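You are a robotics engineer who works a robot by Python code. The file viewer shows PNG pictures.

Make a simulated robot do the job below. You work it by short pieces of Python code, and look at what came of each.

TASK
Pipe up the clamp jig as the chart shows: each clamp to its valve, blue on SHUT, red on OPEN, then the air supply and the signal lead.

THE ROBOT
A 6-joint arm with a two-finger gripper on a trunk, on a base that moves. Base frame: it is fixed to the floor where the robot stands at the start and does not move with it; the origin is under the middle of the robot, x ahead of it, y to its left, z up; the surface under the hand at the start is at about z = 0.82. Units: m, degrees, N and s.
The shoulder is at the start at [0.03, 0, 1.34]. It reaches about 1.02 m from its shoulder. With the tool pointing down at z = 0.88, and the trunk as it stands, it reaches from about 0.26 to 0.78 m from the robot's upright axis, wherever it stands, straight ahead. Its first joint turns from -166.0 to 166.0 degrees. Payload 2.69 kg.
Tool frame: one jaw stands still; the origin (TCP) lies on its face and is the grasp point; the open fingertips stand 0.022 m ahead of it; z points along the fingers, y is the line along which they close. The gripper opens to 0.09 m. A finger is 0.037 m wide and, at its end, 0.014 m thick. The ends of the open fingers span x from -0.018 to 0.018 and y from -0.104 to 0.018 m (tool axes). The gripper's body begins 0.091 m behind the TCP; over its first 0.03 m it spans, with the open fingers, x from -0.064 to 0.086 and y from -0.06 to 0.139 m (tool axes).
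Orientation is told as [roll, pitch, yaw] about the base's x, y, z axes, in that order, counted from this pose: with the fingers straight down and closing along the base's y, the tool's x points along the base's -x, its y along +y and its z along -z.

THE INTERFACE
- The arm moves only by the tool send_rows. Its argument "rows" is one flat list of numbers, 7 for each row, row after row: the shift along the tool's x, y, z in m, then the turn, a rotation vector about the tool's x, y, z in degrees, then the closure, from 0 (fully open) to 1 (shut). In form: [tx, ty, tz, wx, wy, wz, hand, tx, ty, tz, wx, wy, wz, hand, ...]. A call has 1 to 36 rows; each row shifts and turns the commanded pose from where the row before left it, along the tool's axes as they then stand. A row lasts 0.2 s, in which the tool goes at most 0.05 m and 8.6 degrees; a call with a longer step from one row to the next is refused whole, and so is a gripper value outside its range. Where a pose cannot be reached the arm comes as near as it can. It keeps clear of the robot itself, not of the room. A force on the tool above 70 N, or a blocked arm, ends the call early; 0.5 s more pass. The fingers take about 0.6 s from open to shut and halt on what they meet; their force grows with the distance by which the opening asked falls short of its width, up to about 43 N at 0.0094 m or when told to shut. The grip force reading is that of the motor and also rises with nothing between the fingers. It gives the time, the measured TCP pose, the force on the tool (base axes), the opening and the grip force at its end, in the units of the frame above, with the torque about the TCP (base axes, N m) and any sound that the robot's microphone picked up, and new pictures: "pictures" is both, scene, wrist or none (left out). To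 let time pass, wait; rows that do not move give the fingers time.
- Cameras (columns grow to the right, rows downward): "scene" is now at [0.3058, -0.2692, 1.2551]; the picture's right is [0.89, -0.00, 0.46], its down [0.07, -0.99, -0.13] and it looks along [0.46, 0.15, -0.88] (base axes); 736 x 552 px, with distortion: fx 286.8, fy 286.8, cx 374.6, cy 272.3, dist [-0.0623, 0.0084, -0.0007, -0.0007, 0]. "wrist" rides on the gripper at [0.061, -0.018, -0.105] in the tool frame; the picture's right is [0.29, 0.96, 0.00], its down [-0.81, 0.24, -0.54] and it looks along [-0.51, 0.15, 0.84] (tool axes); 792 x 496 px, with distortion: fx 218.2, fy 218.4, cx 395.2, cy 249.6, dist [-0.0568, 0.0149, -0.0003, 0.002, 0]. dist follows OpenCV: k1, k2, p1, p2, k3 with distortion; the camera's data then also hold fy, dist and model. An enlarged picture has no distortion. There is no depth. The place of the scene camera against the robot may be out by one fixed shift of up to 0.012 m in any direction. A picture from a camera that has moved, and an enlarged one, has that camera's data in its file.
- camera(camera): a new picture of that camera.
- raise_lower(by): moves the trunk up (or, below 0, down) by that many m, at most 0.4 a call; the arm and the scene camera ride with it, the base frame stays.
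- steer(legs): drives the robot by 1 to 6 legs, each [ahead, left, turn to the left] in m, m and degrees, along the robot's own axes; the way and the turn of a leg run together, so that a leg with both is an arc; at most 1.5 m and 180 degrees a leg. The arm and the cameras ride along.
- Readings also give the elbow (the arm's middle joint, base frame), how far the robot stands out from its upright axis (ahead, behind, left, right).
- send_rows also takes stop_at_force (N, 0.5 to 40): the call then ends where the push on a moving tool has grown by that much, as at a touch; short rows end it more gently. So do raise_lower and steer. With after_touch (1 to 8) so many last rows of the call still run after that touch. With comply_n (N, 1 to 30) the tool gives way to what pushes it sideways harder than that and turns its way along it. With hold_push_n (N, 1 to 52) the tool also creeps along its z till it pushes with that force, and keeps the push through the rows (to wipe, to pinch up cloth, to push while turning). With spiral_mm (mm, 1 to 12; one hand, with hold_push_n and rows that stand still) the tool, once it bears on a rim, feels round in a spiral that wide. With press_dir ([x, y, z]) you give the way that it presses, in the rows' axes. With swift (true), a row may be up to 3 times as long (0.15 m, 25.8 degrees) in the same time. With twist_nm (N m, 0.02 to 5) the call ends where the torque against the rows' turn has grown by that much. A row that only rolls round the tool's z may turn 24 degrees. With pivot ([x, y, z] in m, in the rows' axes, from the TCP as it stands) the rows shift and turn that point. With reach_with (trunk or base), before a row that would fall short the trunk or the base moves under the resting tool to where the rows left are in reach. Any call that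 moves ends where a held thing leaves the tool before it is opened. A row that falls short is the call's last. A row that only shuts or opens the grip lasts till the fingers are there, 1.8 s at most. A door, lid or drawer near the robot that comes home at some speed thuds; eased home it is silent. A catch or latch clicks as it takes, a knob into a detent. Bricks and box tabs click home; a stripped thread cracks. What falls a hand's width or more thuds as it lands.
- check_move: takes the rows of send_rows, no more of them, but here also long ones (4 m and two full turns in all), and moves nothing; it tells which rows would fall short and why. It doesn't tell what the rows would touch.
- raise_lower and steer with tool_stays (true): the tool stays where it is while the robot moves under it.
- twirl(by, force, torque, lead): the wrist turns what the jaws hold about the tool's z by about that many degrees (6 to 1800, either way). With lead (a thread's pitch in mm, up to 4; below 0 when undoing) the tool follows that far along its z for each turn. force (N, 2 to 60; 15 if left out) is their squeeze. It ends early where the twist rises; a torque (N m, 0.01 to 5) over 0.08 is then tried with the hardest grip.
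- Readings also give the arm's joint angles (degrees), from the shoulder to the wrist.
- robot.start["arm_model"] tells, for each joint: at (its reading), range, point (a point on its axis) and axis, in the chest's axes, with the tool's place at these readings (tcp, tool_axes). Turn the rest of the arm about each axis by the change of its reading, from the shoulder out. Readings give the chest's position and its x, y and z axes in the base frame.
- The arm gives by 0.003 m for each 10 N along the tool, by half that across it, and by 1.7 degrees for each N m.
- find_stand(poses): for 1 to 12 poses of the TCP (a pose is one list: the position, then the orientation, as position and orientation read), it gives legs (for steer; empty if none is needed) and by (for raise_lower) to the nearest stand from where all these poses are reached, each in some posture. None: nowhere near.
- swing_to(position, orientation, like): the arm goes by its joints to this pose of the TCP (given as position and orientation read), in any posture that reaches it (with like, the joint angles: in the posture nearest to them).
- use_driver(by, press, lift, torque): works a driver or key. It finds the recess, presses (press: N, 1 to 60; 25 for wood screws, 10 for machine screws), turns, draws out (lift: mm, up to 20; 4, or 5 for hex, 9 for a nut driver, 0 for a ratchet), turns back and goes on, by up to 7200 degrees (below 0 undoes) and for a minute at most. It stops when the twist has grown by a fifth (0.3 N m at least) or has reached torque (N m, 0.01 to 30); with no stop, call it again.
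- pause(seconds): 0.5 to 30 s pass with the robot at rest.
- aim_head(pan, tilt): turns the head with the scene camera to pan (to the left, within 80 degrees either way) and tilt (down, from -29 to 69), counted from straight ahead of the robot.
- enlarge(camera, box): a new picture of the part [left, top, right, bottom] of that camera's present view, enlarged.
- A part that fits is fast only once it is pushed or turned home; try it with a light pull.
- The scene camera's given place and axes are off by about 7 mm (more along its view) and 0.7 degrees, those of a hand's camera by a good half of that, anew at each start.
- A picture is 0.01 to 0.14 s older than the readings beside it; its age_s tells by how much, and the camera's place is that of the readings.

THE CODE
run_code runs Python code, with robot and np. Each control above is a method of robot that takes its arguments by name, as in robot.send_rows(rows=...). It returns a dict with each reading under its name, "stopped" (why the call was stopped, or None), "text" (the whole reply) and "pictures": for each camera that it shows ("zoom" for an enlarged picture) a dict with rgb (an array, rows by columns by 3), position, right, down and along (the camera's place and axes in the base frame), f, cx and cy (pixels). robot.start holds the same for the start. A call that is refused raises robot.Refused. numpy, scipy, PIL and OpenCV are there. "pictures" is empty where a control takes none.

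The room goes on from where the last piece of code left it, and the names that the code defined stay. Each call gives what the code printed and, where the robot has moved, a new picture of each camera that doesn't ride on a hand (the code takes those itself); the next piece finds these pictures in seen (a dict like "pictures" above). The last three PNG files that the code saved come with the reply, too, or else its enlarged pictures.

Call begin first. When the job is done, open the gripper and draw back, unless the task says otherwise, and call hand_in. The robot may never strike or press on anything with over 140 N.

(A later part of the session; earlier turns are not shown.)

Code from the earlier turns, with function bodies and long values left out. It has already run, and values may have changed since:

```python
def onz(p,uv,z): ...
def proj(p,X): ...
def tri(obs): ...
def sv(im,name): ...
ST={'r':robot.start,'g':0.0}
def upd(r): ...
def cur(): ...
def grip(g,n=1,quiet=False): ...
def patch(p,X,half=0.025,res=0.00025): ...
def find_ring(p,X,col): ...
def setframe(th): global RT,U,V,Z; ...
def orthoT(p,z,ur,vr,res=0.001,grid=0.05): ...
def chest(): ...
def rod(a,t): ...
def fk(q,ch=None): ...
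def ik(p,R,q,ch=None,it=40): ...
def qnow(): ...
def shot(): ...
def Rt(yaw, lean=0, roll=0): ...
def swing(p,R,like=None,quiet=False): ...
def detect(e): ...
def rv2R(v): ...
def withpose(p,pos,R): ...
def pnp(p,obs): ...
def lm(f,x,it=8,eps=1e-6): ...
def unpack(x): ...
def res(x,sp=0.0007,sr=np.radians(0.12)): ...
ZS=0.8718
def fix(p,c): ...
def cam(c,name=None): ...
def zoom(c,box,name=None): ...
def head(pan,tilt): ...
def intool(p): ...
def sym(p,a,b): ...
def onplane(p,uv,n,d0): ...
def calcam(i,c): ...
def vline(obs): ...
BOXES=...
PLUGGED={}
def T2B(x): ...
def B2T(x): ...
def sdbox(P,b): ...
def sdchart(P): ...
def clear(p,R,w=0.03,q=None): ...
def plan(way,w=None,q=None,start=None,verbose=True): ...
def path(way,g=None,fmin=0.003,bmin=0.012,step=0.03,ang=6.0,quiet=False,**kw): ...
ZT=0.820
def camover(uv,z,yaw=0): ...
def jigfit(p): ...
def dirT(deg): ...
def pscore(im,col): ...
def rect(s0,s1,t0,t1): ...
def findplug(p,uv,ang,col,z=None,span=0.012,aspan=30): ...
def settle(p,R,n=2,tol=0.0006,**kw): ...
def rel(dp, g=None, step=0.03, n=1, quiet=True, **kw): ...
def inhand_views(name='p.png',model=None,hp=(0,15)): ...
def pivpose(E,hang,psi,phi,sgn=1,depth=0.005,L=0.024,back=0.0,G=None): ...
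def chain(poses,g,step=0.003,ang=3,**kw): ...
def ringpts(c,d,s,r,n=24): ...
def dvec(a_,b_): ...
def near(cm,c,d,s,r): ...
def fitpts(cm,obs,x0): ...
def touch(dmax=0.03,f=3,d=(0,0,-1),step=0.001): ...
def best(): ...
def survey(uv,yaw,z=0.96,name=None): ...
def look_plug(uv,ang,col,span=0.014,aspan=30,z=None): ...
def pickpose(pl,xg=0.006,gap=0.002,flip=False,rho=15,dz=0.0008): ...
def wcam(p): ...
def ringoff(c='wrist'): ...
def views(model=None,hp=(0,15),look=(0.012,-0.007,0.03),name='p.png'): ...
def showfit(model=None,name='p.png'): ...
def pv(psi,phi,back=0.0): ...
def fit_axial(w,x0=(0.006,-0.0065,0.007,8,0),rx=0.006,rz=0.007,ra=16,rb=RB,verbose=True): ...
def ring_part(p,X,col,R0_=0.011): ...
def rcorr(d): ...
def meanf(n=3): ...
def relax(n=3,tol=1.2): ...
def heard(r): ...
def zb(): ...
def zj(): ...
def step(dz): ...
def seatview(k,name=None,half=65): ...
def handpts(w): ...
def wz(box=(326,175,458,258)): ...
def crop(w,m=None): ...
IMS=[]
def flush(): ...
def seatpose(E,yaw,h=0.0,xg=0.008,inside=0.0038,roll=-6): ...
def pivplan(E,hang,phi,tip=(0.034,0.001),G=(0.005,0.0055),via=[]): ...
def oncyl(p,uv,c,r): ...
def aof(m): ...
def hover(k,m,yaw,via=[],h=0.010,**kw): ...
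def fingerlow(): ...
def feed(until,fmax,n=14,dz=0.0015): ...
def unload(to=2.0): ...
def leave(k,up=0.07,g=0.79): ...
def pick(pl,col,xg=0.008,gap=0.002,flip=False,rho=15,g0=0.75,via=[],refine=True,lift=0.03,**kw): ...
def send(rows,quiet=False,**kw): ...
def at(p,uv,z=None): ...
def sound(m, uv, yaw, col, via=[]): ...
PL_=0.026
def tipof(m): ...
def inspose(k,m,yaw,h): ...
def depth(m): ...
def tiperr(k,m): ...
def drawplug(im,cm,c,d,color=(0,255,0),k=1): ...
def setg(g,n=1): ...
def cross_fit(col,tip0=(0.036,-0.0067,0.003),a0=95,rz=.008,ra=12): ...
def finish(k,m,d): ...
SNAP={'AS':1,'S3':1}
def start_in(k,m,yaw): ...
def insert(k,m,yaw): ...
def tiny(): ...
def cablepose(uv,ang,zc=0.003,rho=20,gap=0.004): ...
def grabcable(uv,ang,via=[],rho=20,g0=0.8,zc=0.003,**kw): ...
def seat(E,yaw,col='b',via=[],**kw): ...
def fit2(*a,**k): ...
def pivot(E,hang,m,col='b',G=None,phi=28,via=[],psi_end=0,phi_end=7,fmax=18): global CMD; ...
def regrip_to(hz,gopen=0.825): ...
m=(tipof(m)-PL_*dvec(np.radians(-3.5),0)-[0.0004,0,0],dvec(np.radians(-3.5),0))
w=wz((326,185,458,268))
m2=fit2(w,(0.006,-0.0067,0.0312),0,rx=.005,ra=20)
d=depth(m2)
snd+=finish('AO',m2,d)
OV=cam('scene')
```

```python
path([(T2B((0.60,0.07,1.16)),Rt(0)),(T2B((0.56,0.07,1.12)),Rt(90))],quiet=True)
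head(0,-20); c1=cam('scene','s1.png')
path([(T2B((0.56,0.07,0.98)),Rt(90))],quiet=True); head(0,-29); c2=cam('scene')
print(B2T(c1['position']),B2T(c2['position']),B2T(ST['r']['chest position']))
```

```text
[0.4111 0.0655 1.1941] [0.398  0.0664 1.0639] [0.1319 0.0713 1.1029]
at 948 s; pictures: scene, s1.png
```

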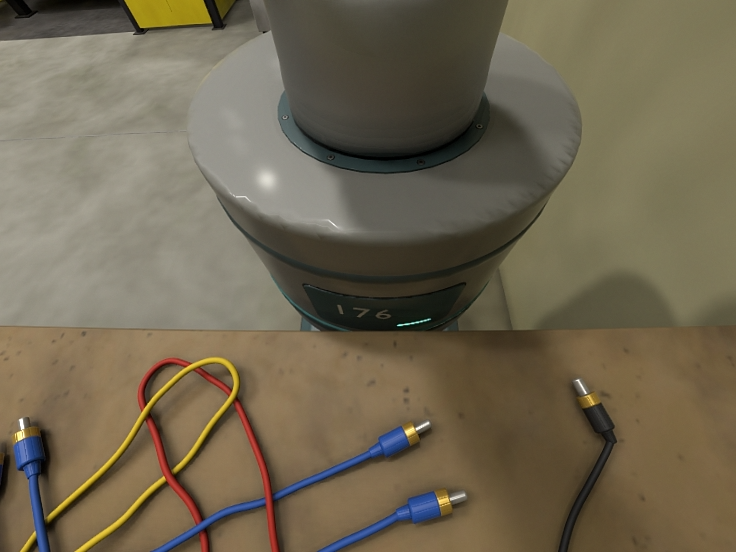

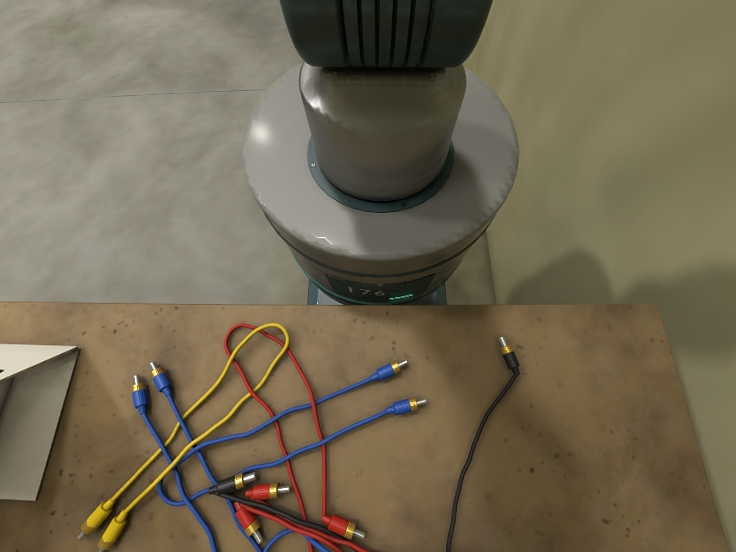

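```python
print(B2T(tri([(c1,(401,298)),(c2,(414,322))])[0]), B2T(tri([(c1,(380,283)),(c2,(383,297))])[0]), B2T(tri([(c1,(404,205)),(c2,(421,162))])[0]))
for c,l,r_ in((c1,(243,160),(519,150)),(c2,(188,135),(581,130))):
    print([B2T(onz(c,x,0.925)) for x in(l,r_)])
print(B2T(onz(c2,(385,240),0.925)),B2T(onz(c1,(383,257),0.925)))
```

```text
[0.3069 0.1024 0.7936] [0.2959 0.0716 0.8303] [0.2397 0.0964 0.9297]
[array([ 0.1729, -0.0917,  0.925 ]), array([0.1572, 0.24  , 0.925 ])]
[array([ 0.1979, -0.0834,  0.925 ]), array([0.1942, 0.2293, 0.925 ])]
[0.3009 0.0709 0.925 ] [0.2982 0.0734 0.925 ]
at 948 s; pictures: none, as the robot has not moved
```

```python
head(0,0)
BOXES['chest']=(0.0,0.305,-0.09,0.24,0.5,0.93)
path([(T2B((0.60,0.07,1.10)),Rt(90)),(T2B((0.74,0.07,1.12)),Rt(0)),camover((0.92,0.03),1.03,-45)],quiet=True)
pa=look_plug(at(OV,(362,148)),-90,'b'); pb=look_plug(at(OV,(361,122)),-90,'b')
for x in(pa,pb): print(x['uv'],x['ang'],x['score'])
pick(pa,'b',xg=0.007,rho=2,g0=0.775,via=[(T2B((0.85,0.03,1.03)),Rt(30)),(T2B((0.89,0.03,1.0)),Rt(90))]); flush()
```

```text
[0.9266 0.0194] -86.5788275430162 0.9676685929298401
[0.9643 0.0217] -86.63771841113706 0.9713798761367798
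plan: fingers {'table': 0.001, 'wall': 0.037} body {'barB': 0.004, 'Bb': 0.025} lim 35 q5 71 jump 1 err 0.0000 [  4  73   0  37   0  71 -97]
Traceback (most recent call last):
  File "code104", line 7, in <module>
    pick(pa,'b',xg=0.007,rho=2,g0=0.775,via=[(T2B((0.85,0.03,1.03)),Rt(30)),(T2B((0.89,0.03,1.0)),Rt(90))]); flush()
    ~~~~^^^^^^^^^^^^^^^^^^^^^^^^^^^^^^^^^^^^^^^^^^^^^^^^^^^^^^^^^^^^^^^^^^^^^^^^^^^^^^^^^^^^^^^^^^^^^^^^^^^
  File "code83", line 6, in pick
    if s['f']<-0.002 or s['b']<0.006 or s['lim']<1.5 or s['err']>0.001: raise RuntimeError('pick refused by my check')
                                                                        ^^^^^^^^^^^^^^^^^^^^^^^^^^^^^^^^^^^^^^^^^^^^^^
RuntimeError: pick refused by my check
at 957 s; pictures: scene, 1082_zoom.png, 1084_zoom.png
```

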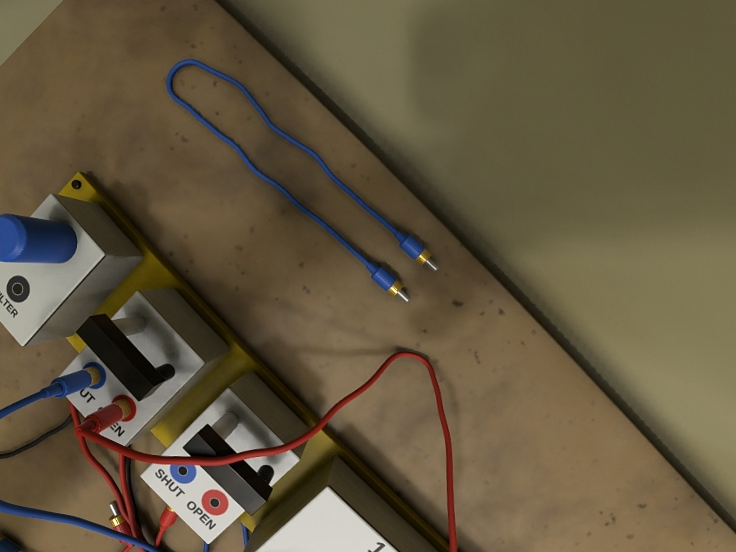

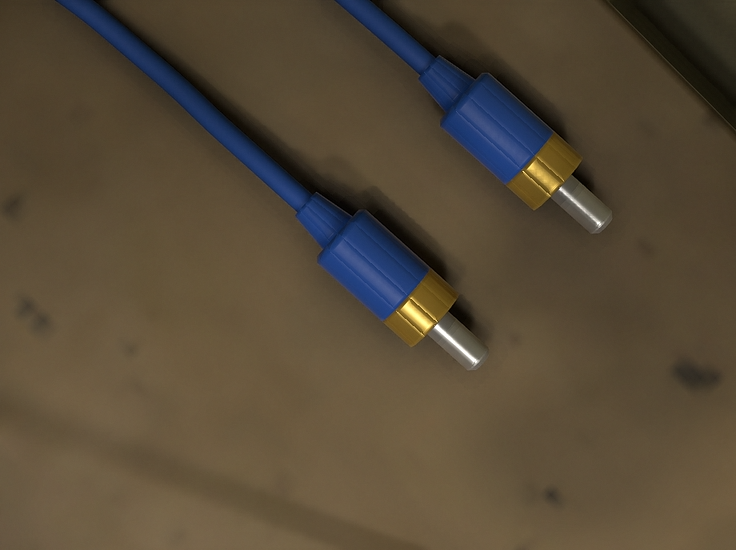

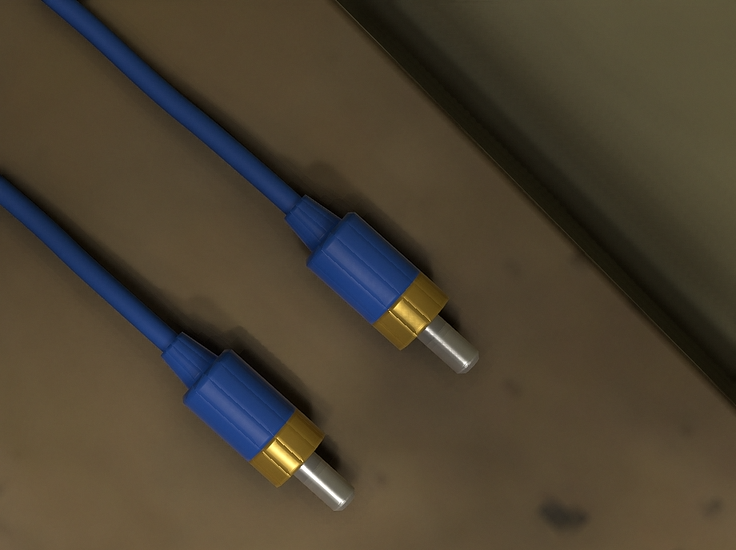

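```python
head(-55,0)
pick(pa,'b',xg=0.007,rho=2,g0=0.775,via=[(T2B((0.85,0.03,1.03)),Rt(30)),(T2B((0.89,0.03,1.0)),Rt(90))]); flush()
path([(T2B((0.90,0.05,0.98)),Rt(90)),(T2B((0.78,0.20,1.12)),Rt(90))],step=0.012,quiet=True)
upd(robot.raise_lower(by=0.2,tool_stays=True))
head(30,20)
path([(T2B((0.66,0.28,1.30)),Rt(90))],step=0.012,quiet=True)
```

```text
plan: fingers {'table': 0.001, 'wall': 0.037} body {'barA': 0.022, 'wall': 0.031} lim 35 q5 71 jump 1 err 0.0000 [  4  73   0  37   0  71 -97]
wrist re-find: side 0.2 along 0.1 ang -0.8 score 0.96
touch height over the bench -0.0004
width 0.0102 0.0102 36.2
at 991 s; pictures: scene, p.png
```

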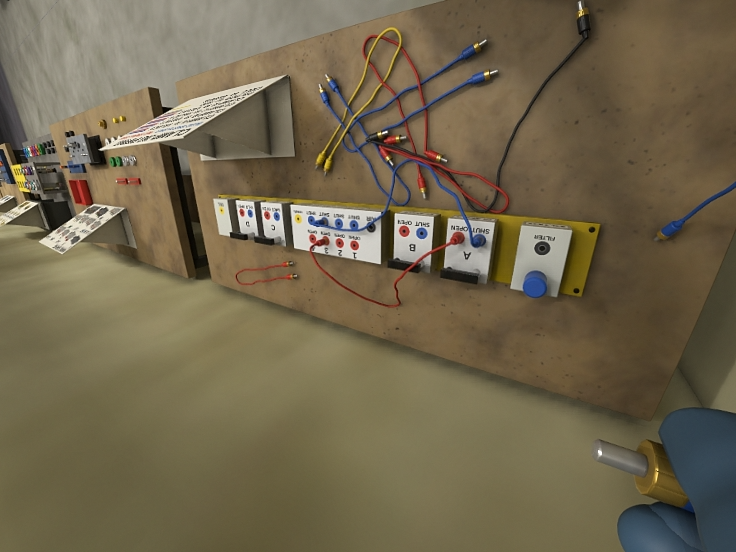

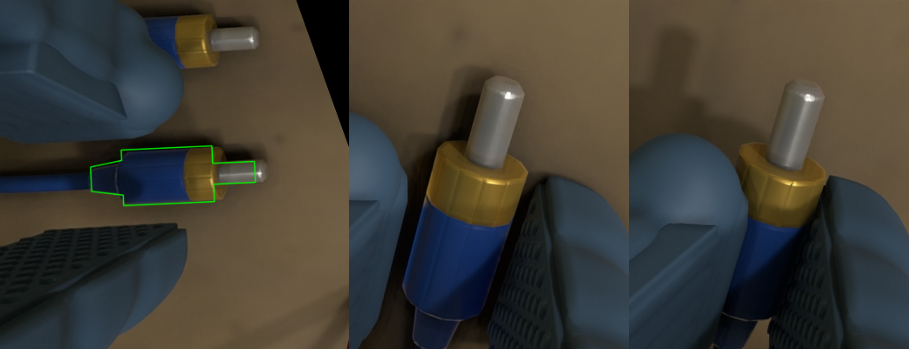

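```python
head(0,0)
path([(T2B((0.58,0.22,1.15)),Rt(90))],step=0.012,quiet=True)
upd(robot.raise_lower(by=-0.17,tool_stays=True)); print(ST['r']['chest position'])
m=seat((0.6725,0.234),90,'b',xg=0.007,via=[(T2B((0.62,0.22,1.0)),Rt(90))])
flush(); OV=cam('scene')
pivplan((0.683,0.265),-90,26);
```

```text
[0.1441, 0.0422, 1.1324]
plan: fingers {'FILb': 0.001, 'knob': 0.03} body {'knob': 0.078, 'plugAS': 0.08} lim 37 q5 25 jump 1 err 0.0001 [-19  39   0 110  -4  25 -67]
seat: contact 0.7 mm off the expected height side err [ 0.9 -0.2]
sank 10.5 to 4.7 push [-0.32  0.08 12.82] grip 2.5 width 0.0138 15.0
in hand: middle [ 7.5 -6.8  4.5] a 89.6 b -0.1 tip [33.5 -6.8  4.7] score 0.85
plan: fingers {'FILb': 0.004, 'knob': 0.018} body {'knob': 0.043, 'plugAS': 0.044} lim 39 q5 33 jump 7 err 0.0000 [-18  40   0 104  10  34 -80]
at 1019 s; pictures: scene, p.png
```

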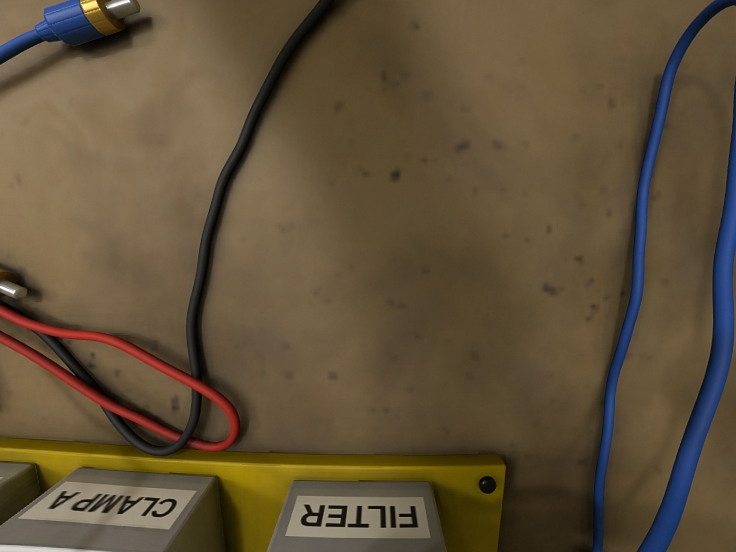

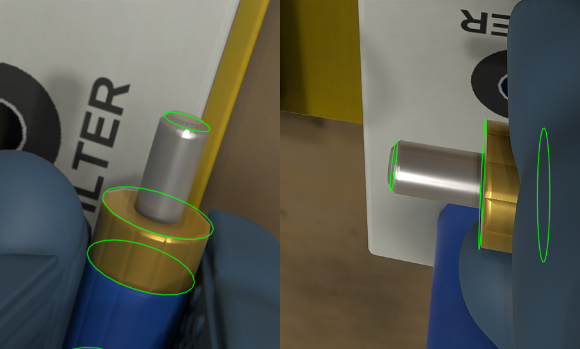

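```python
m=pivot((0.684,0.265),-90,m,'b',G=(0.008,0.0055),phi=26)
m=sound(m,(0.684,0.245),90,'b')
path([(cur()[0]+[0,0,0.06],cur()[1]),(T2B((0.60,0.20,1.02)),Rt(90)),(T2B((0.61,-0.05,1.02)),Rt(90)),(T2B((0.72,-0.125,1.0)),Rt(90))],step=0.012,quiet=True)
flush(); cam('wrist','w1.png'); head(-20,10);
```

```text
plan: fingers {'FILb': 0.001, 'knob': 0.017} body {'plugAS': 0.043, 'knob': 0.043} lim 39 q5 33 jump 7 err 0.0000 [-18  41   0 104  12  34 -82]
pivot start err [-0.9 -0.8  0.2]
force 8.3 [2.2, 8.0, 1.9] 0.0142 16.2
  mid err [1.6 3.2 0.6]
force 7.3 [0.9, 7.3, -1.3] 0.0136 15.4
in hand: middle [ 6.5 -6.7  4.2] a 14.0 b 0.1 tip [12.8 -6.6 29.5] score 0.82
0.0136 15.4
tip depth by touch 28.2 finger over box 5.3
in hand: middle [ 7.  -6.6  2.8] a 12.8 b 0.2 tip [12.7 -6.5 28.2] score 0.79
at 1052 s; pictures: scene, p.png, w1.png
```

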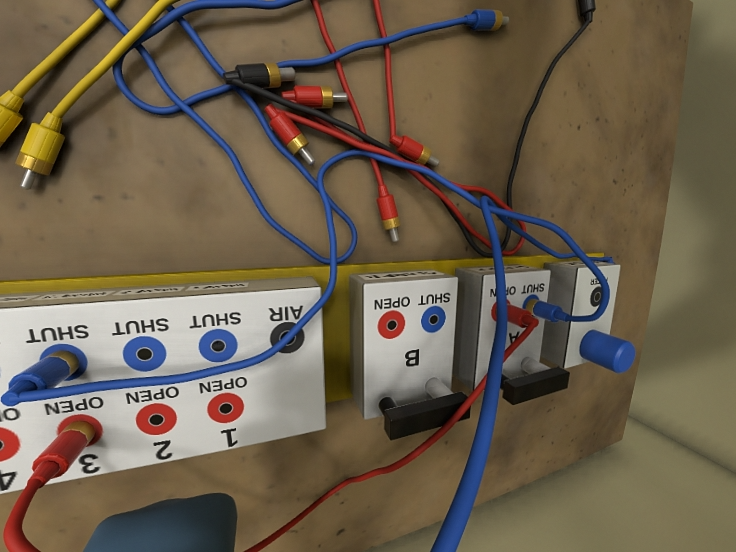

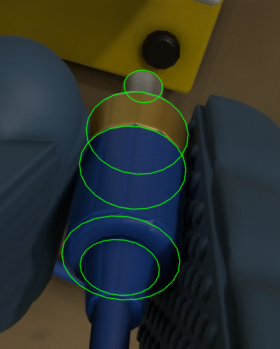

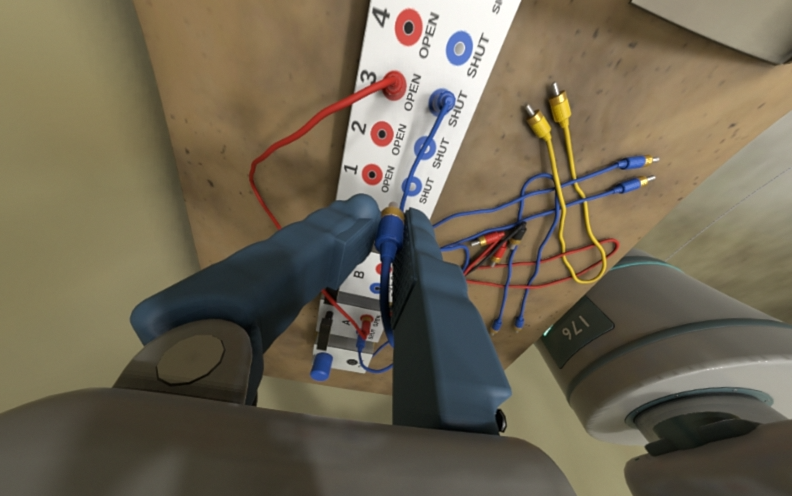

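```python
head(0,0)
def tippose(uv,h,m,yaw): R=Rt(yaw)@rcorr(m[1]); return T2B((uv[0],uv[1],ZS+h))-R@tipof(m),R
path([tippose((0.755,-0.125),0.08,m,90),tippose((0.755,-0.125),0.008,m,90)],step=0.01,quiet=True)
r=path([tippose((0.675,-0.125),0.008,m,90)],step=0.005,stop_at_force=5,quiet=True); print(r['stopped'],r['force'])
path([inspose('S1',m,90,0.010)],step=0.006,quiet=True)
w=wz((326,185,458,268)); m=fit2(w,tipof(m),aof(m),rx=.003,ra=6); IMS.append(crop(w,m)); e=tiperr('S1',m); flush(); cam('wrist','w1.png');
```

```text
None [1.1, -0.8, -0.3]
in hand: middle [ 7.1 -6.8  2.9] a 13.4 b 0.4 tip [13.1 -6.6 28.2] score 0.86
to socket (u,v,z) mm [ -0.5   1.1 -10.8] r 11.1 n 59
at 1062 s; pictures: scene, p.png, w1.png
```

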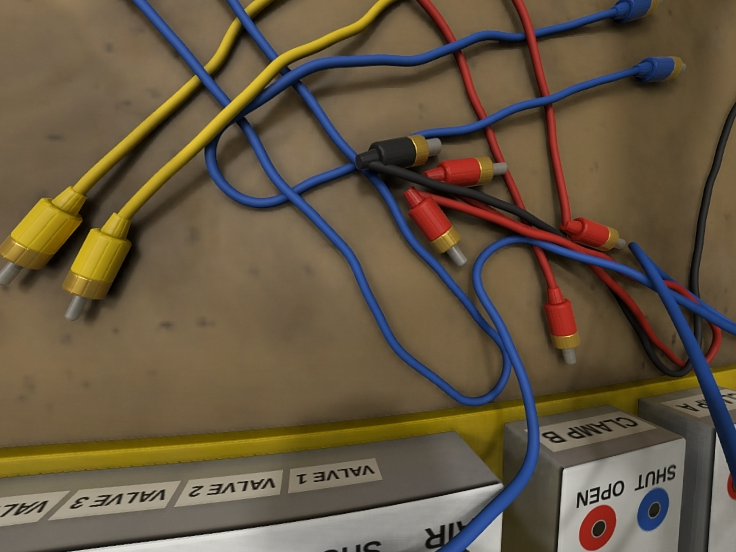

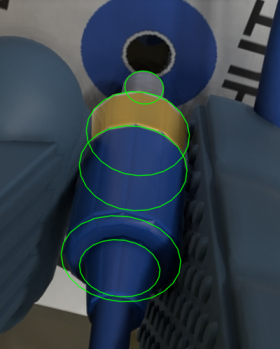

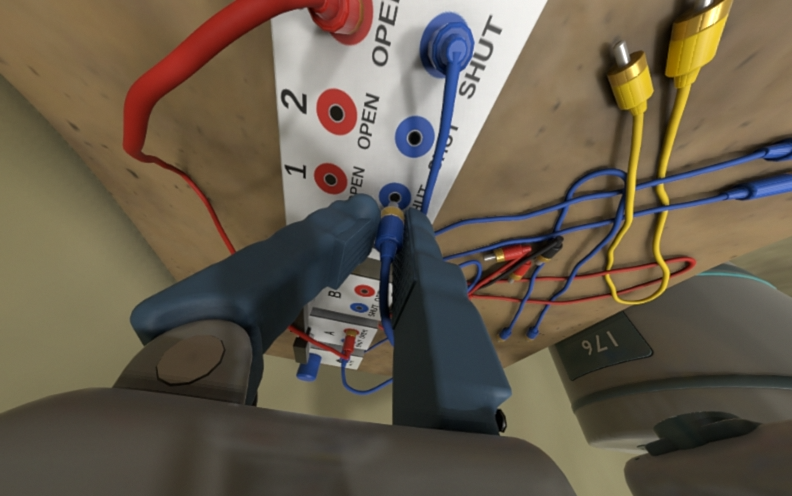

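```python
def insert(k,m,yaw):
    d=start_in(k,m,yaw)
    if d<0.003: IMS.append(crop(wz((326,185,458,268)))); flush(); raise RuntimeError('pin is not in')
    if d<0.0065:
        z0=cur()[0][2]; regrip_to(z0-ZS+0.0045,0.83); z1=cur()[0][2]
        f,snd=feed(lambda f,s: fingerlow()<0.0007 and f[2]>6,15,n=12); d+=z1-cur()[0][2]; print('depth %.1f'%(d*1e3))
        if snd: SNAP[k]=1
        if d<0.005: IMS.append(crop(wz((326,185,458,268)))); flush(); raise RuntimeError('pin does not go on')
    if finish(k,m,d): SNAP[k]=1
    print(k,'snap' if k in SNAP else 'NO SNAP HEARD')
    if k not in SNAP: flush(); raise RuntimeError('no snap')
insert('S1',m,90); leave('S1',up=0.09); flush()
path([(T2B((0.70,-0.1,1.10)),Rt(90)),(T2B((0.72,0.12,1.16)),Rt(90))],quiet=True); OV=cam('scene')
```

```text
to socket (u,v,z) mm [-0.7 -0.5 -4.1] r 11.0 n 48
to socket (u,v,z) mm [ 0.3 -0.2 -3.6] r 11.0 n 43
33.4:0(0) 31.6:-0(0) 30.0:-0(1) 29.6:2(0) 27.7:3(0) 27.3:4(1) 26.5:4(1) 26.0:8(1) 26.0:11(2) 25.8:13(3) 25.6:18(2) []
depth 4.8 finger over box 0.5
regrip at 28.6 0.0132
28.6:1(4) 27.8:4(2) 27.8:6(3) 27.7:7(1) 27.6:11(2) 26.1:14(2) 25.8:16(3) []
depth 7.6
regrip at 33.5 0.0133
33.5:1(1) 33.5:6(1) 33.5:9(4) 32.6:12(2) 28.4:10(2) 28.1:11(2)* 28.1:14(3) 28.0:16(1) 28.0:21(5) ['heard: snap']
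27.9:25(1) []
finger over box 2.8
S1 snap
force [0.1, -0.5, 0.2]
at 1122 s; pictures: scene, p.png
```

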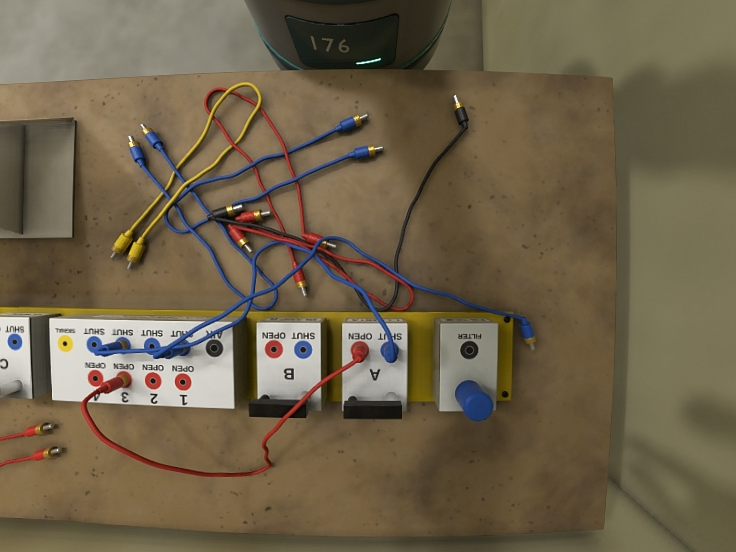

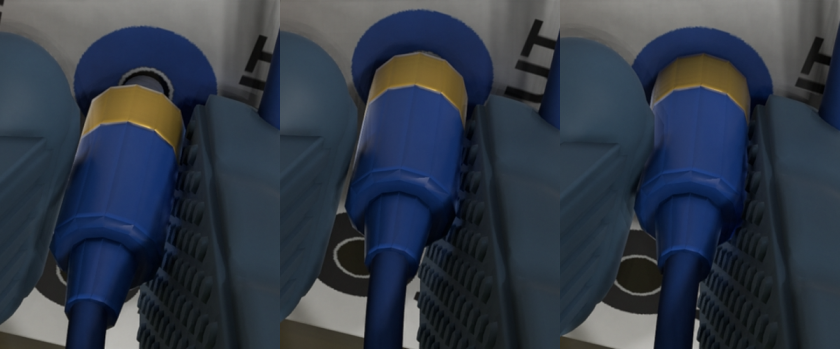

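```python
path([camover((0.69,0.31),0.99,90)],quiet=True)
S=cam('scene'); pl=look_plug(at(OV,(527,331)),10,'b'); print(pl['uv'],pl['ang'],pl['score'])
sv(orthoT(S,ZT+0.007,(0.58,0.78),(0.14,0.40),res=0.0005,grid=0.02),'p.png')
print('plate corner',B2T(tri([(OV,(514,316)),(S,proj(S,T2B((0.663,0.302,0.83))))])[0]))
```

```text
[0.6955 0.3262] 20.92590362121706 0.9664775729179382
plate corner [0.6673 0.3009 0.8423]
at 1125 s; pictures: scene, p.png
```

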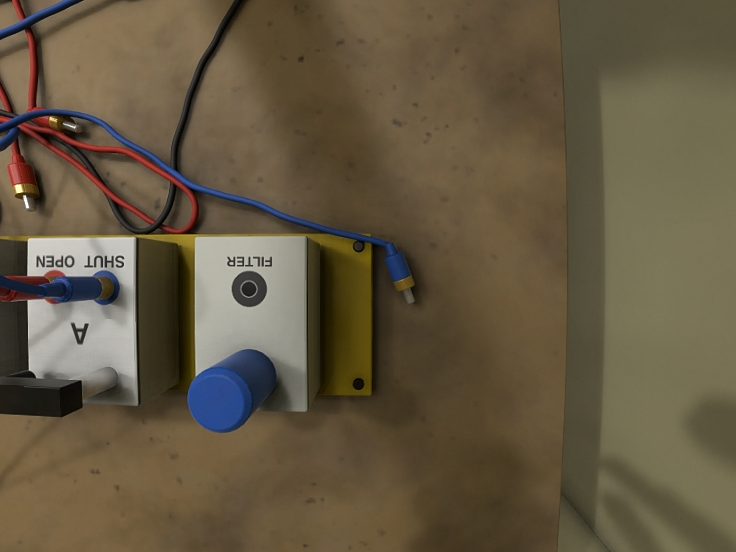

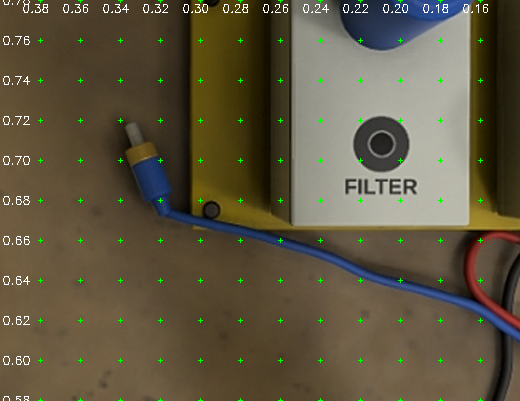

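```python
R=Rt(180); p=T2B((0.702,0.300,0.862))
path([(T2B((0.72,0.31,1.0)),Rt(140)),(p+[0,0,0.08],R),(p+[0,0,0.005],R)],g=0.6)
r=rel([0,0,-0.022],step=0.0012,stop_at_force=3); print('plate top',cur()[0][2]-0.0225,r['stopped']); rel([0,0,0.0015])
rel(0.026*V,step=0.003,stop_at_force=6); r=rel([0,0,-0.014],step=0.0012,stop_at_force=3); print(cur()[0][2]-0.0225,r['stopped']); rel([0,0,0.0015])
rel(0.022*V,step=0.003,stop_at_force=6); rel(-0.006*V); rel([0,0,0.10],step=0.015)
path([camover((0.69,0.33),1.0,130)],quiet=True)
pl=look_plug((0.70,0.355),30,'b',span=0.02,aspan=60); print(pl['uv'],pl['ang'],pl['score']); sv(pl['im'],'p.png')
```

```text
plan: fingers {'plate': 0.014, 'FILb': 0.021} body {'knob': 0.026, 'plugAS': 0.028} lim 14 q5 37 jump 5 err 0.0001 [ -22   47    0   95    0   37 -158]
clock: 1129.6 | position: [0.7523, 0.1341, 0.869] | orientation: [0.2, 0.2, 167.3] | force: [0.7, 0.1, -0.3] | wrist_torque: [0.0, -0.03, 0.02] | width: 0.036 | gripper_force: 0.0 | joint angles: [-22.3, 47.0, 0.0, 95.2, -0.4, 37.5, -157.1] | joints allow a turn about the tool's z of: [330.0, -10.0]
plate top 0.8299000000000001 stopped in row 15: the force on the tool changed by as much as was asked; the commanded pose now lies on the row's line, as far along as the tool got
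0.8199000000000001 stopped in row 12: the force on the tool changed by as much as was asked; the commanded pose now lies on the row's line, as far along as the tool got
[0.6798 0.3394] 71.93062102736246 0.9619101881980896
at 1146 s; pictures: scene, p.png
```

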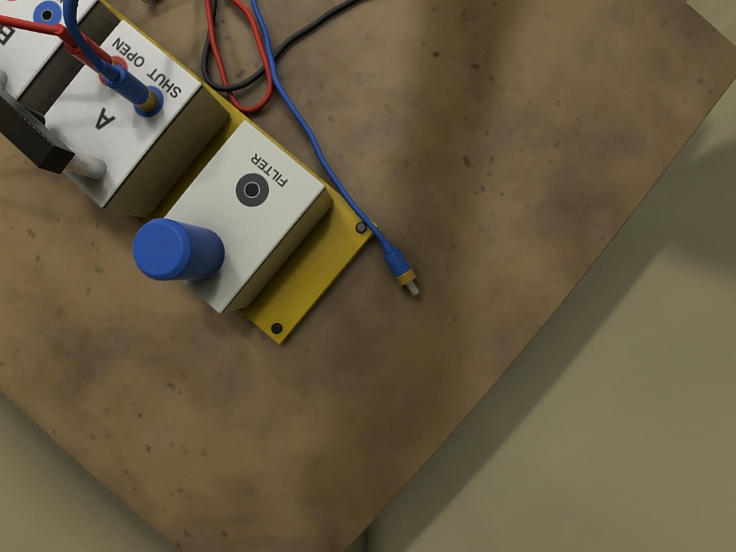

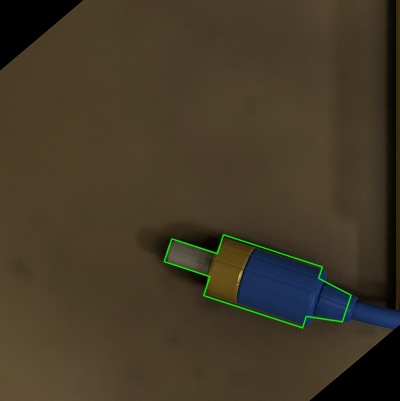

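```python
pick(pl,'b',xg=0.0065,rho=12,via=[(T2B((0.68,0.33,1.03)),Rt(20)),(T2B((0.68,0.33,1.0)),Rt(-80))])
path([(cur()[0]+[0,0,0.09],Rt(-108)),(T2B((0.62,0.28,1.0)),Rt(-10)),(T2B((0.63,0.24,0.98)),Rt(90))],step=0.015,ang=5,quiet=True)
flush(); cam('wrist','w1.png');
```

```text
plan: fingers {'table': 0.002, 'plate': 0.008} body {'knob': 0.031, 'FILb': 0.046} lim 14 q5 24 jump 2 err 0.0000 [-29  47   0 103 -22  24 158]
wrist re-find: side 1.5 along -1.2 ang 2.0 score 0.83
touch height over the bench 0.0010
width 0.013 0.013 42.3
at 1174 s; pictures: scene, p.png, w1.png
```

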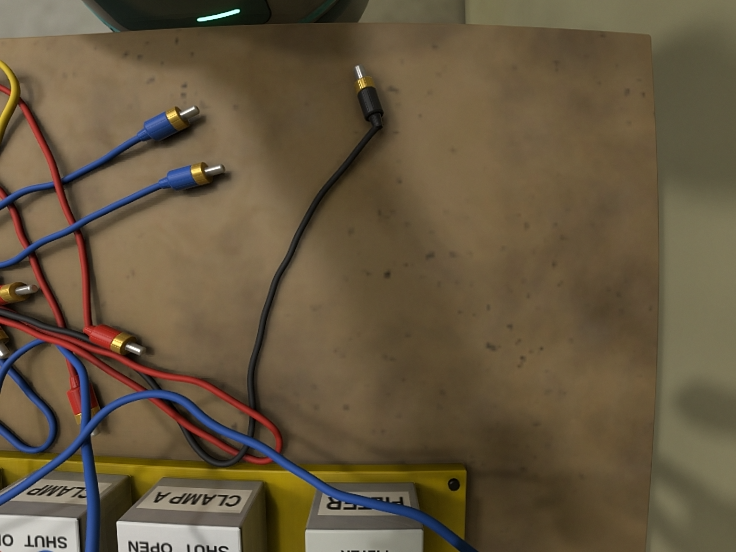

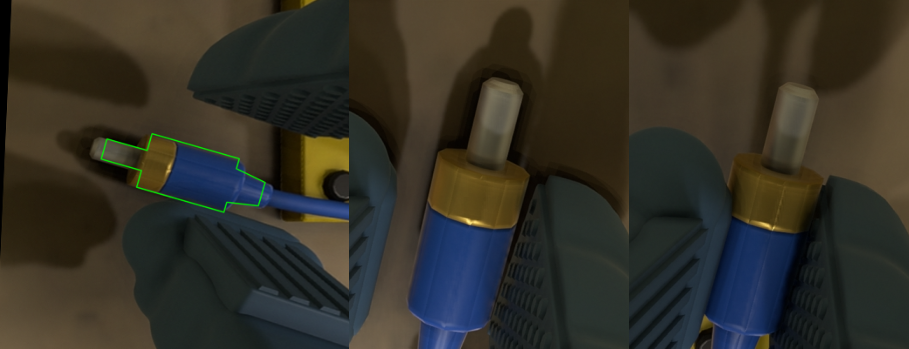

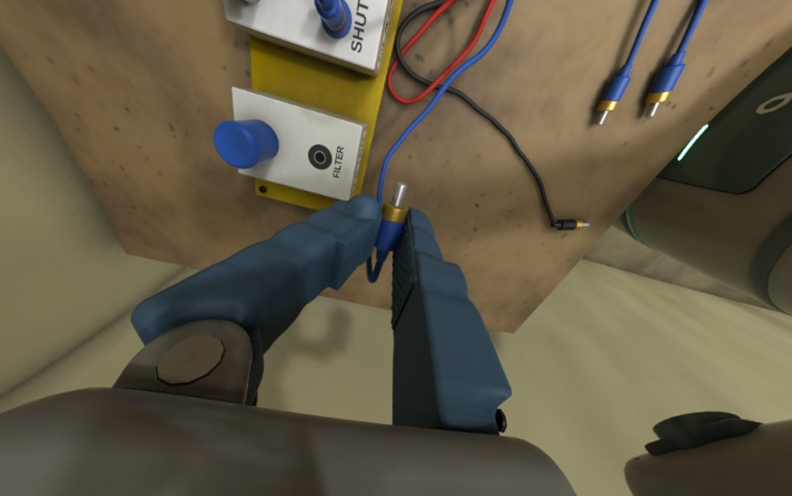

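```python
import inspect
print(PLUGGED)
cam('wrist','w.png'); cam('scene','s.png')
```

```text
{'AS': 1, 'S3': 1, 'O3': 1, 'AO': 1, 'S1': 1}
at 1174 s; pictures: w.png, s.png
```

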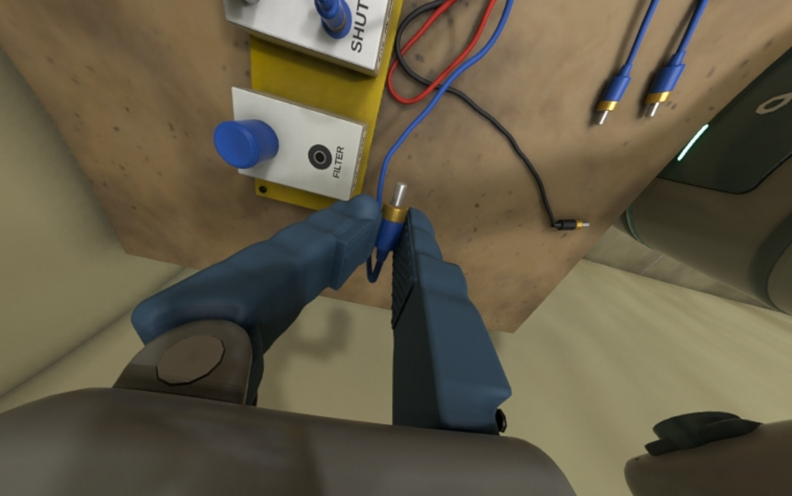

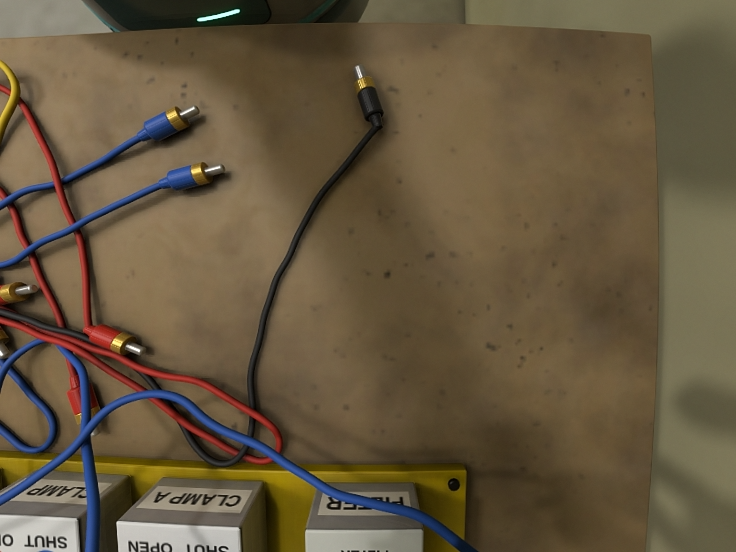

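```python
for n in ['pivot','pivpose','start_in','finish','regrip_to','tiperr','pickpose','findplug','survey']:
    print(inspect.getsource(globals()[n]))
m=cross_fit('b'); print(m); flush()
```

```text
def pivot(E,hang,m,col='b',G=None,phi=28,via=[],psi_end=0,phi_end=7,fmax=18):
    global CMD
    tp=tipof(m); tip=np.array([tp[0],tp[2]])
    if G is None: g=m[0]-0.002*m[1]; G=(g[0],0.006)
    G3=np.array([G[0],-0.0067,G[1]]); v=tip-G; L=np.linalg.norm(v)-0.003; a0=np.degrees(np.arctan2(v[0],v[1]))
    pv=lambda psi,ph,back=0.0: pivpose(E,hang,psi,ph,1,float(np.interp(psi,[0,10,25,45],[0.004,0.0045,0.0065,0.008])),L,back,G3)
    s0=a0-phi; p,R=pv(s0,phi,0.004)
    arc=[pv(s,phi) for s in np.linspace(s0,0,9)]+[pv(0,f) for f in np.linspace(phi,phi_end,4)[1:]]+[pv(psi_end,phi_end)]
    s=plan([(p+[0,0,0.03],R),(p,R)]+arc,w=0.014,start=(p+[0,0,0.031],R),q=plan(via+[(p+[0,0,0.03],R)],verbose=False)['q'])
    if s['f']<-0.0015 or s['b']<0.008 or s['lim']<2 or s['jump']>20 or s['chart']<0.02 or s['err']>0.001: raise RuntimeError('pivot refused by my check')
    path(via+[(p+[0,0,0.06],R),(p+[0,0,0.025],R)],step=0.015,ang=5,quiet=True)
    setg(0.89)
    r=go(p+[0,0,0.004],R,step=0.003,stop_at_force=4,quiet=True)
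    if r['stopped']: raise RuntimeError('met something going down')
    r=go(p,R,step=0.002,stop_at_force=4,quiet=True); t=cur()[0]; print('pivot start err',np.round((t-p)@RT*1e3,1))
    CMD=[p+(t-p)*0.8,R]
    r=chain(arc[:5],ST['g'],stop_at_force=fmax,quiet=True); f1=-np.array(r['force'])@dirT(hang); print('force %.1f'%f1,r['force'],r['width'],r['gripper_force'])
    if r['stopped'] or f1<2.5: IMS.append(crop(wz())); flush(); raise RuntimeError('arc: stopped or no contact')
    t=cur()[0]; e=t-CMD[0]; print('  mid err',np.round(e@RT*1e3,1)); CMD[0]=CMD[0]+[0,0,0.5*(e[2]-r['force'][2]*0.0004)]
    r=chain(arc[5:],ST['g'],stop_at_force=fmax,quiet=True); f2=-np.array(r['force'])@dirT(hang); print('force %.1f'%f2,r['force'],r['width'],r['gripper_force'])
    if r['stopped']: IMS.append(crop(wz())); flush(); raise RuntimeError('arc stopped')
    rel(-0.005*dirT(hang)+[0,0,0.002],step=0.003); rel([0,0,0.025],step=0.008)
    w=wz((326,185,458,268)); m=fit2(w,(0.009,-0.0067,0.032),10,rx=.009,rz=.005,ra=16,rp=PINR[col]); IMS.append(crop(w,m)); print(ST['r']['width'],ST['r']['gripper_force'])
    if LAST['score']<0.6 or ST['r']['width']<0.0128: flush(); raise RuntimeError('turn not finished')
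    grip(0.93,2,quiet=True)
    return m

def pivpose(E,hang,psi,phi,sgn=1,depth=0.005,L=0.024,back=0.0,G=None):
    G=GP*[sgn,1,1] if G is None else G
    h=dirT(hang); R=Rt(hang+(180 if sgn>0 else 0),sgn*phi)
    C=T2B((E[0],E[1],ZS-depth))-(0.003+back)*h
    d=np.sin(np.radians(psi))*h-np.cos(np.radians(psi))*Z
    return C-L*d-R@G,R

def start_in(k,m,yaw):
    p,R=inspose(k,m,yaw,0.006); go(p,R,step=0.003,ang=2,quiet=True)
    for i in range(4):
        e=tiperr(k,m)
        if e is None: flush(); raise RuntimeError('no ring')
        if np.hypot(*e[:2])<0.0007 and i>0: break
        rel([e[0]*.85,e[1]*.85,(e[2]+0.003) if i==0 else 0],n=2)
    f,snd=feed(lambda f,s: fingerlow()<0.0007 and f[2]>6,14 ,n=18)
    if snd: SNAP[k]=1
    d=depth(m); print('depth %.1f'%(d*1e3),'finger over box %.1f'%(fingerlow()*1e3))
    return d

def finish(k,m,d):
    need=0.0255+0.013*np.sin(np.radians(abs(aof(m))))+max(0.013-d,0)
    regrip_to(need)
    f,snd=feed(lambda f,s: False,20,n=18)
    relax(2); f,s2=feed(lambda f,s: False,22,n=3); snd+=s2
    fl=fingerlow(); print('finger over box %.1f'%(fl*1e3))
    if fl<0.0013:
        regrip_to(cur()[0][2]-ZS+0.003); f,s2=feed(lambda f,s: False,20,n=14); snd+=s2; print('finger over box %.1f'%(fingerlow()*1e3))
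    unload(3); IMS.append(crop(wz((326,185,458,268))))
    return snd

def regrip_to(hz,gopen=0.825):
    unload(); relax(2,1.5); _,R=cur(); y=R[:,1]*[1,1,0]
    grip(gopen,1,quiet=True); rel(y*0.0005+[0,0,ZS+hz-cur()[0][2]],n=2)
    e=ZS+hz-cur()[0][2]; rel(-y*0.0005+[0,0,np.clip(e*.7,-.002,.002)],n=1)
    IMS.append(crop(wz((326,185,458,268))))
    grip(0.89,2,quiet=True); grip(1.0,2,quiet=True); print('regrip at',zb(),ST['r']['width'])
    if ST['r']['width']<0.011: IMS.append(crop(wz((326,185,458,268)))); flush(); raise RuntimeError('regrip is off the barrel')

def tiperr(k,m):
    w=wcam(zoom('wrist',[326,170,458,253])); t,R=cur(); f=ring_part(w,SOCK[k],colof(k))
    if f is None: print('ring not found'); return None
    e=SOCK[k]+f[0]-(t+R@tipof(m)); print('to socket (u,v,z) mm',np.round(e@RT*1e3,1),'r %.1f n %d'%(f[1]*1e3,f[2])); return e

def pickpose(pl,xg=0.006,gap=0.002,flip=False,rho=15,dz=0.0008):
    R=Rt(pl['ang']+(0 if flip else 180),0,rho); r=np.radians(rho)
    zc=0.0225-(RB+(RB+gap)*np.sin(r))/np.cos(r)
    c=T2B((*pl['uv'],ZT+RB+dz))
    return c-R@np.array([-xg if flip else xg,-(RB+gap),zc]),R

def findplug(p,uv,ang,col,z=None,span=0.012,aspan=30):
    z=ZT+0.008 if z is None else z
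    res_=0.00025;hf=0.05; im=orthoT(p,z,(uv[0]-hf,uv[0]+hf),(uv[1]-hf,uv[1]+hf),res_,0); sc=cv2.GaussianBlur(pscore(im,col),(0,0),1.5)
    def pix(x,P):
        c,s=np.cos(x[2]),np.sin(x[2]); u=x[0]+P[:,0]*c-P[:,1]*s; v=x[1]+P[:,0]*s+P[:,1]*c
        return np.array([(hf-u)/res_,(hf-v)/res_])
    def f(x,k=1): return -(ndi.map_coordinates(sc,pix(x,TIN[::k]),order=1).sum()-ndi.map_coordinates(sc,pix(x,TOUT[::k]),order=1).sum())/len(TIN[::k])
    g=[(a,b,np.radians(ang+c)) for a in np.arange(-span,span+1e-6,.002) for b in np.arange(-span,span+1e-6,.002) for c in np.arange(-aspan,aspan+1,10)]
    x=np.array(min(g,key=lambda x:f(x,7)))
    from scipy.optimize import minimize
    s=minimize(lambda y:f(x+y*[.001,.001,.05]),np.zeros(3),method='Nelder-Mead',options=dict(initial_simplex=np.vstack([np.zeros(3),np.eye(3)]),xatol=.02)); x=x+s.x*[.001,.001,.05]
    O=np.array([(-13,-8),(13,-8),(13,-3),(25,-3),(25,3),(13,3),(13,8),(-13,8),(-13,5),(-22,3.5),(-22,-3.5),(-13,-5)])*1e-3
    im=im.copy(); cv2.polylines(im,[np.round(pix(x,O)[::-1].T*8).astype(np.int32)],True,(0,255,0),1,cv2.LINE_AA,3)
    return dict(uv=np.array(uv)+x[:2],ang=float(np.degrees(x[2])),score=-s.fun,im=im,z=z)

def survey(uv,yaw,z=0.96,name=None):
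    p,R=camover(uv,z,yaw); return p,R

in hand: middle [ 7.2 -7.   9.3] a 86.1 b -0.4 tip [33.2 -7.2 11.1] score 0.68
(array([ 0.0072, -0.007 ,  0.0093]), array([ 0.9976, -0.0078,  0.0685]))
at 1177 s; pictures: scene, p.png
```

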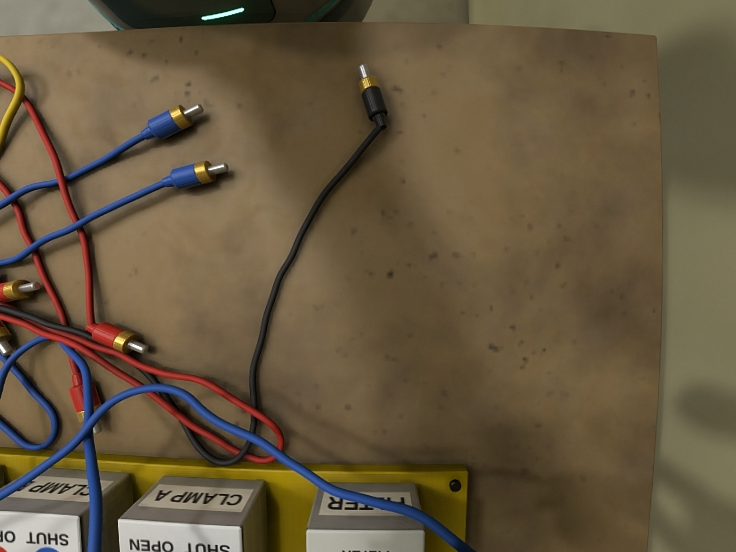

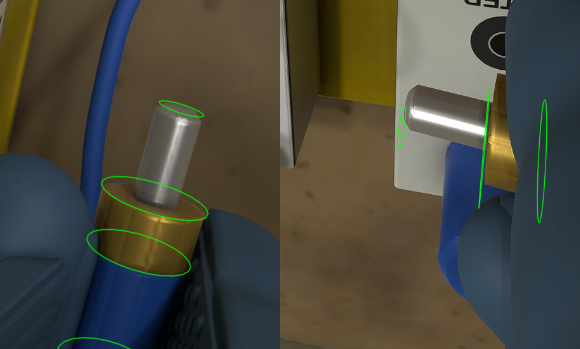

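```python
def seat(E,yaw,col='b',via=[],zc0=0.0145,**kw):
    p,R=seatpose(E,yaw,0.008,**kw)
    s=plan([(p-[0,0,0.016],R)],start=(p,R),w=0.0145,q=plan(via+[(p+[0,0,0.04],R),(p,R)],verbose=False)['q'])
    if s['b']<0.006 or s['f']<-0.003: raise RuntimeError('seat refused by my check')
    path(via+[(p+[0,0,0.04],R),(p+[0,0,0.008],R)],step=0.015,ang=5,fmin=0.001,bmin=0.008,quiet=True)
    e=p-cur()[0]; rel([e[0]*.8,e[1]*.8,e[2]],n=2)
    e=p-cur()[0]
    if np.hypot(*e[:2])>0.0013: rel([e[0]*.7,e[1]*.7,0])
    r=rel([0,0,-0.02],step=0.0008,stop_at_force=3); z0=cur()[0][2]; dz=z0-(p[2]-0.008); zn=0.0145+dz
    print('seat: contact at plug depth %.1f mm'%(zn*1e3), 'side err',np.round((cur()[0]-p)@RT*1e3,1)[:2])
    if not r['stopped'] or dz>0.003 or dz<-0.0085: IMS.append(crop(wz())); flush(); raise RuntimeError('seat contact off')
    rem=max(zn-0.0065,0.002)
    grip(0.91,1,quiet=True)
    rel([0,0,-rem/2],n=2); rel([0,0,-rem/2],g=0.85,n=2)
    r=rel([0,0,-0.008],step=0.001,stop_at_force=10); f=meanf(2); sink=z0-cur()[0][2]; zc=zn-sink; gf=ST['r']['gripper_force']
    rel([0,0,max(f[2]-3,0)*0.00035],n=2)
    grip(0.89,2,quiet=True); print('sank %.1f'%(sink*1e3),'to %.1f'%(zc*1e3),'push',f,'grip',gf,'width',ST['r']['width'],ST['r']['gripper_force'])
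    rel([0,0,0.035],step=0.005)
    m=cross_fit(col)
    if zc>0.009 or ST['r']['width']<0.0128: flush(); raise RuntimeError('not seated deep enough')
    if not -0.001<m[0][0]<0.0125: flush(); raise RuntimeError('plug slid along')
    return m
p,R=seatpose((0.6725,0.234),90,0.008,xg=0.007,roll=-2)
path([(p+[0,0,0.03],R)],step=0.012,ang=4)
cam('wrist','w.png');
```

```text
plan: fingers {'FILb': 0.038, 'knob': 0.043} body {'knob': 0.116, 'plugAS': 0.121} lim 36 q5 36 jump 2 err 0.0000 [-18  35   0 107  -1  36 -71]
clock: 1178.3 | position: [0.7065, 0.0865, 0.9302] | orientation: [-2.2, 0.1, 77.1] | force: [-0.6, -0.6, 0.0] | wrist_torque: [0.01, -0.01, 0.0] | width: 0.013 | gripper_force: 42.5 | joint angles: [-18.6, 34.8, 0.0, 107.7, -1.3, 35.4, -70.0] | joints allow a turn about the tool's z of: [240.0, -100.0]
at 1178 s; pictures: scene, w.png
```

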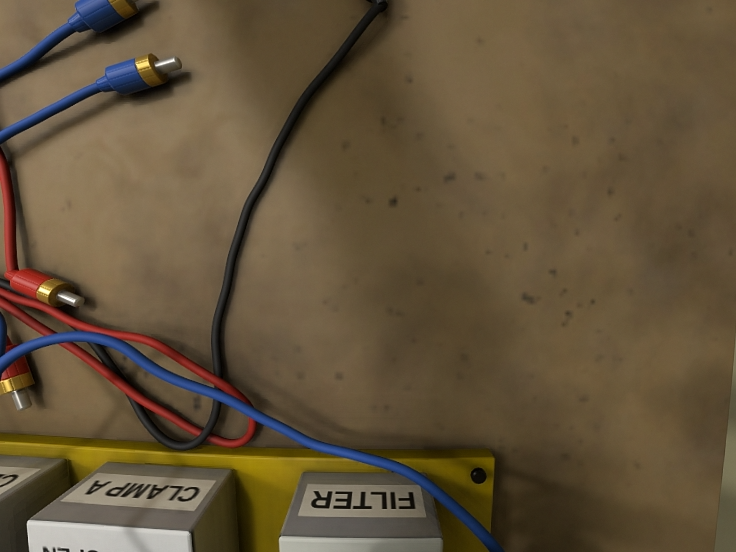

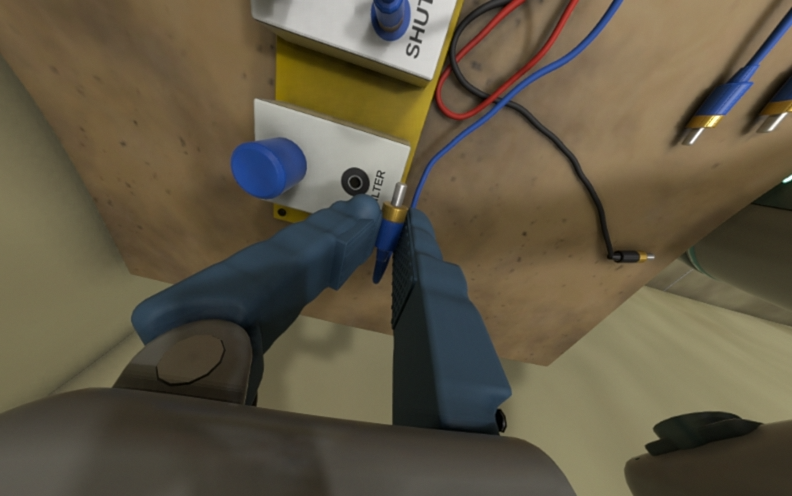

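```python
m=seat((0.6725,0.234),90,'b',xg=0.007,roll=-2); flush()
```

```text
plan: fingers {'FILb': -0.0, 'knob': 0.026} body {'knob': 0.073, 'plugAS': 0.078} lim 40 q5 31 jump 1 err 0.0001 [-18  40   0 107  -1  31 -71]
seat: contact at plug depth 12.5 mm side err [-0.3  1. ]
sank 5.9 to 6.6 push [0.21 0.11 2.25] grip 0.0 width 0.0096 0.0
in hand: middle [ 8.9 -6.8 -3.3] a 94.0 b 0.0 tip [34.8 -6.8 -5.1] score 0.40
Traceback (most recent call last):
  File "code118", line 1, in <module>
    m=seat((0.6725,0.234),90,'b',xg=0.007,roll=-2); flush()
  File "code117", line 20, in seat
    if zc>0.009 or ST['r']['width']<0.0128: flush(); raise RuntimeError('not seated deep enough')
                                                     ^^^^^^^^^^^^^^^^^^^^^^^^^^^^^^^^^^^^^^^^^^^^
RuntimeError: not seated deep enough
at 1194 s; pictures: scene, p.png
```

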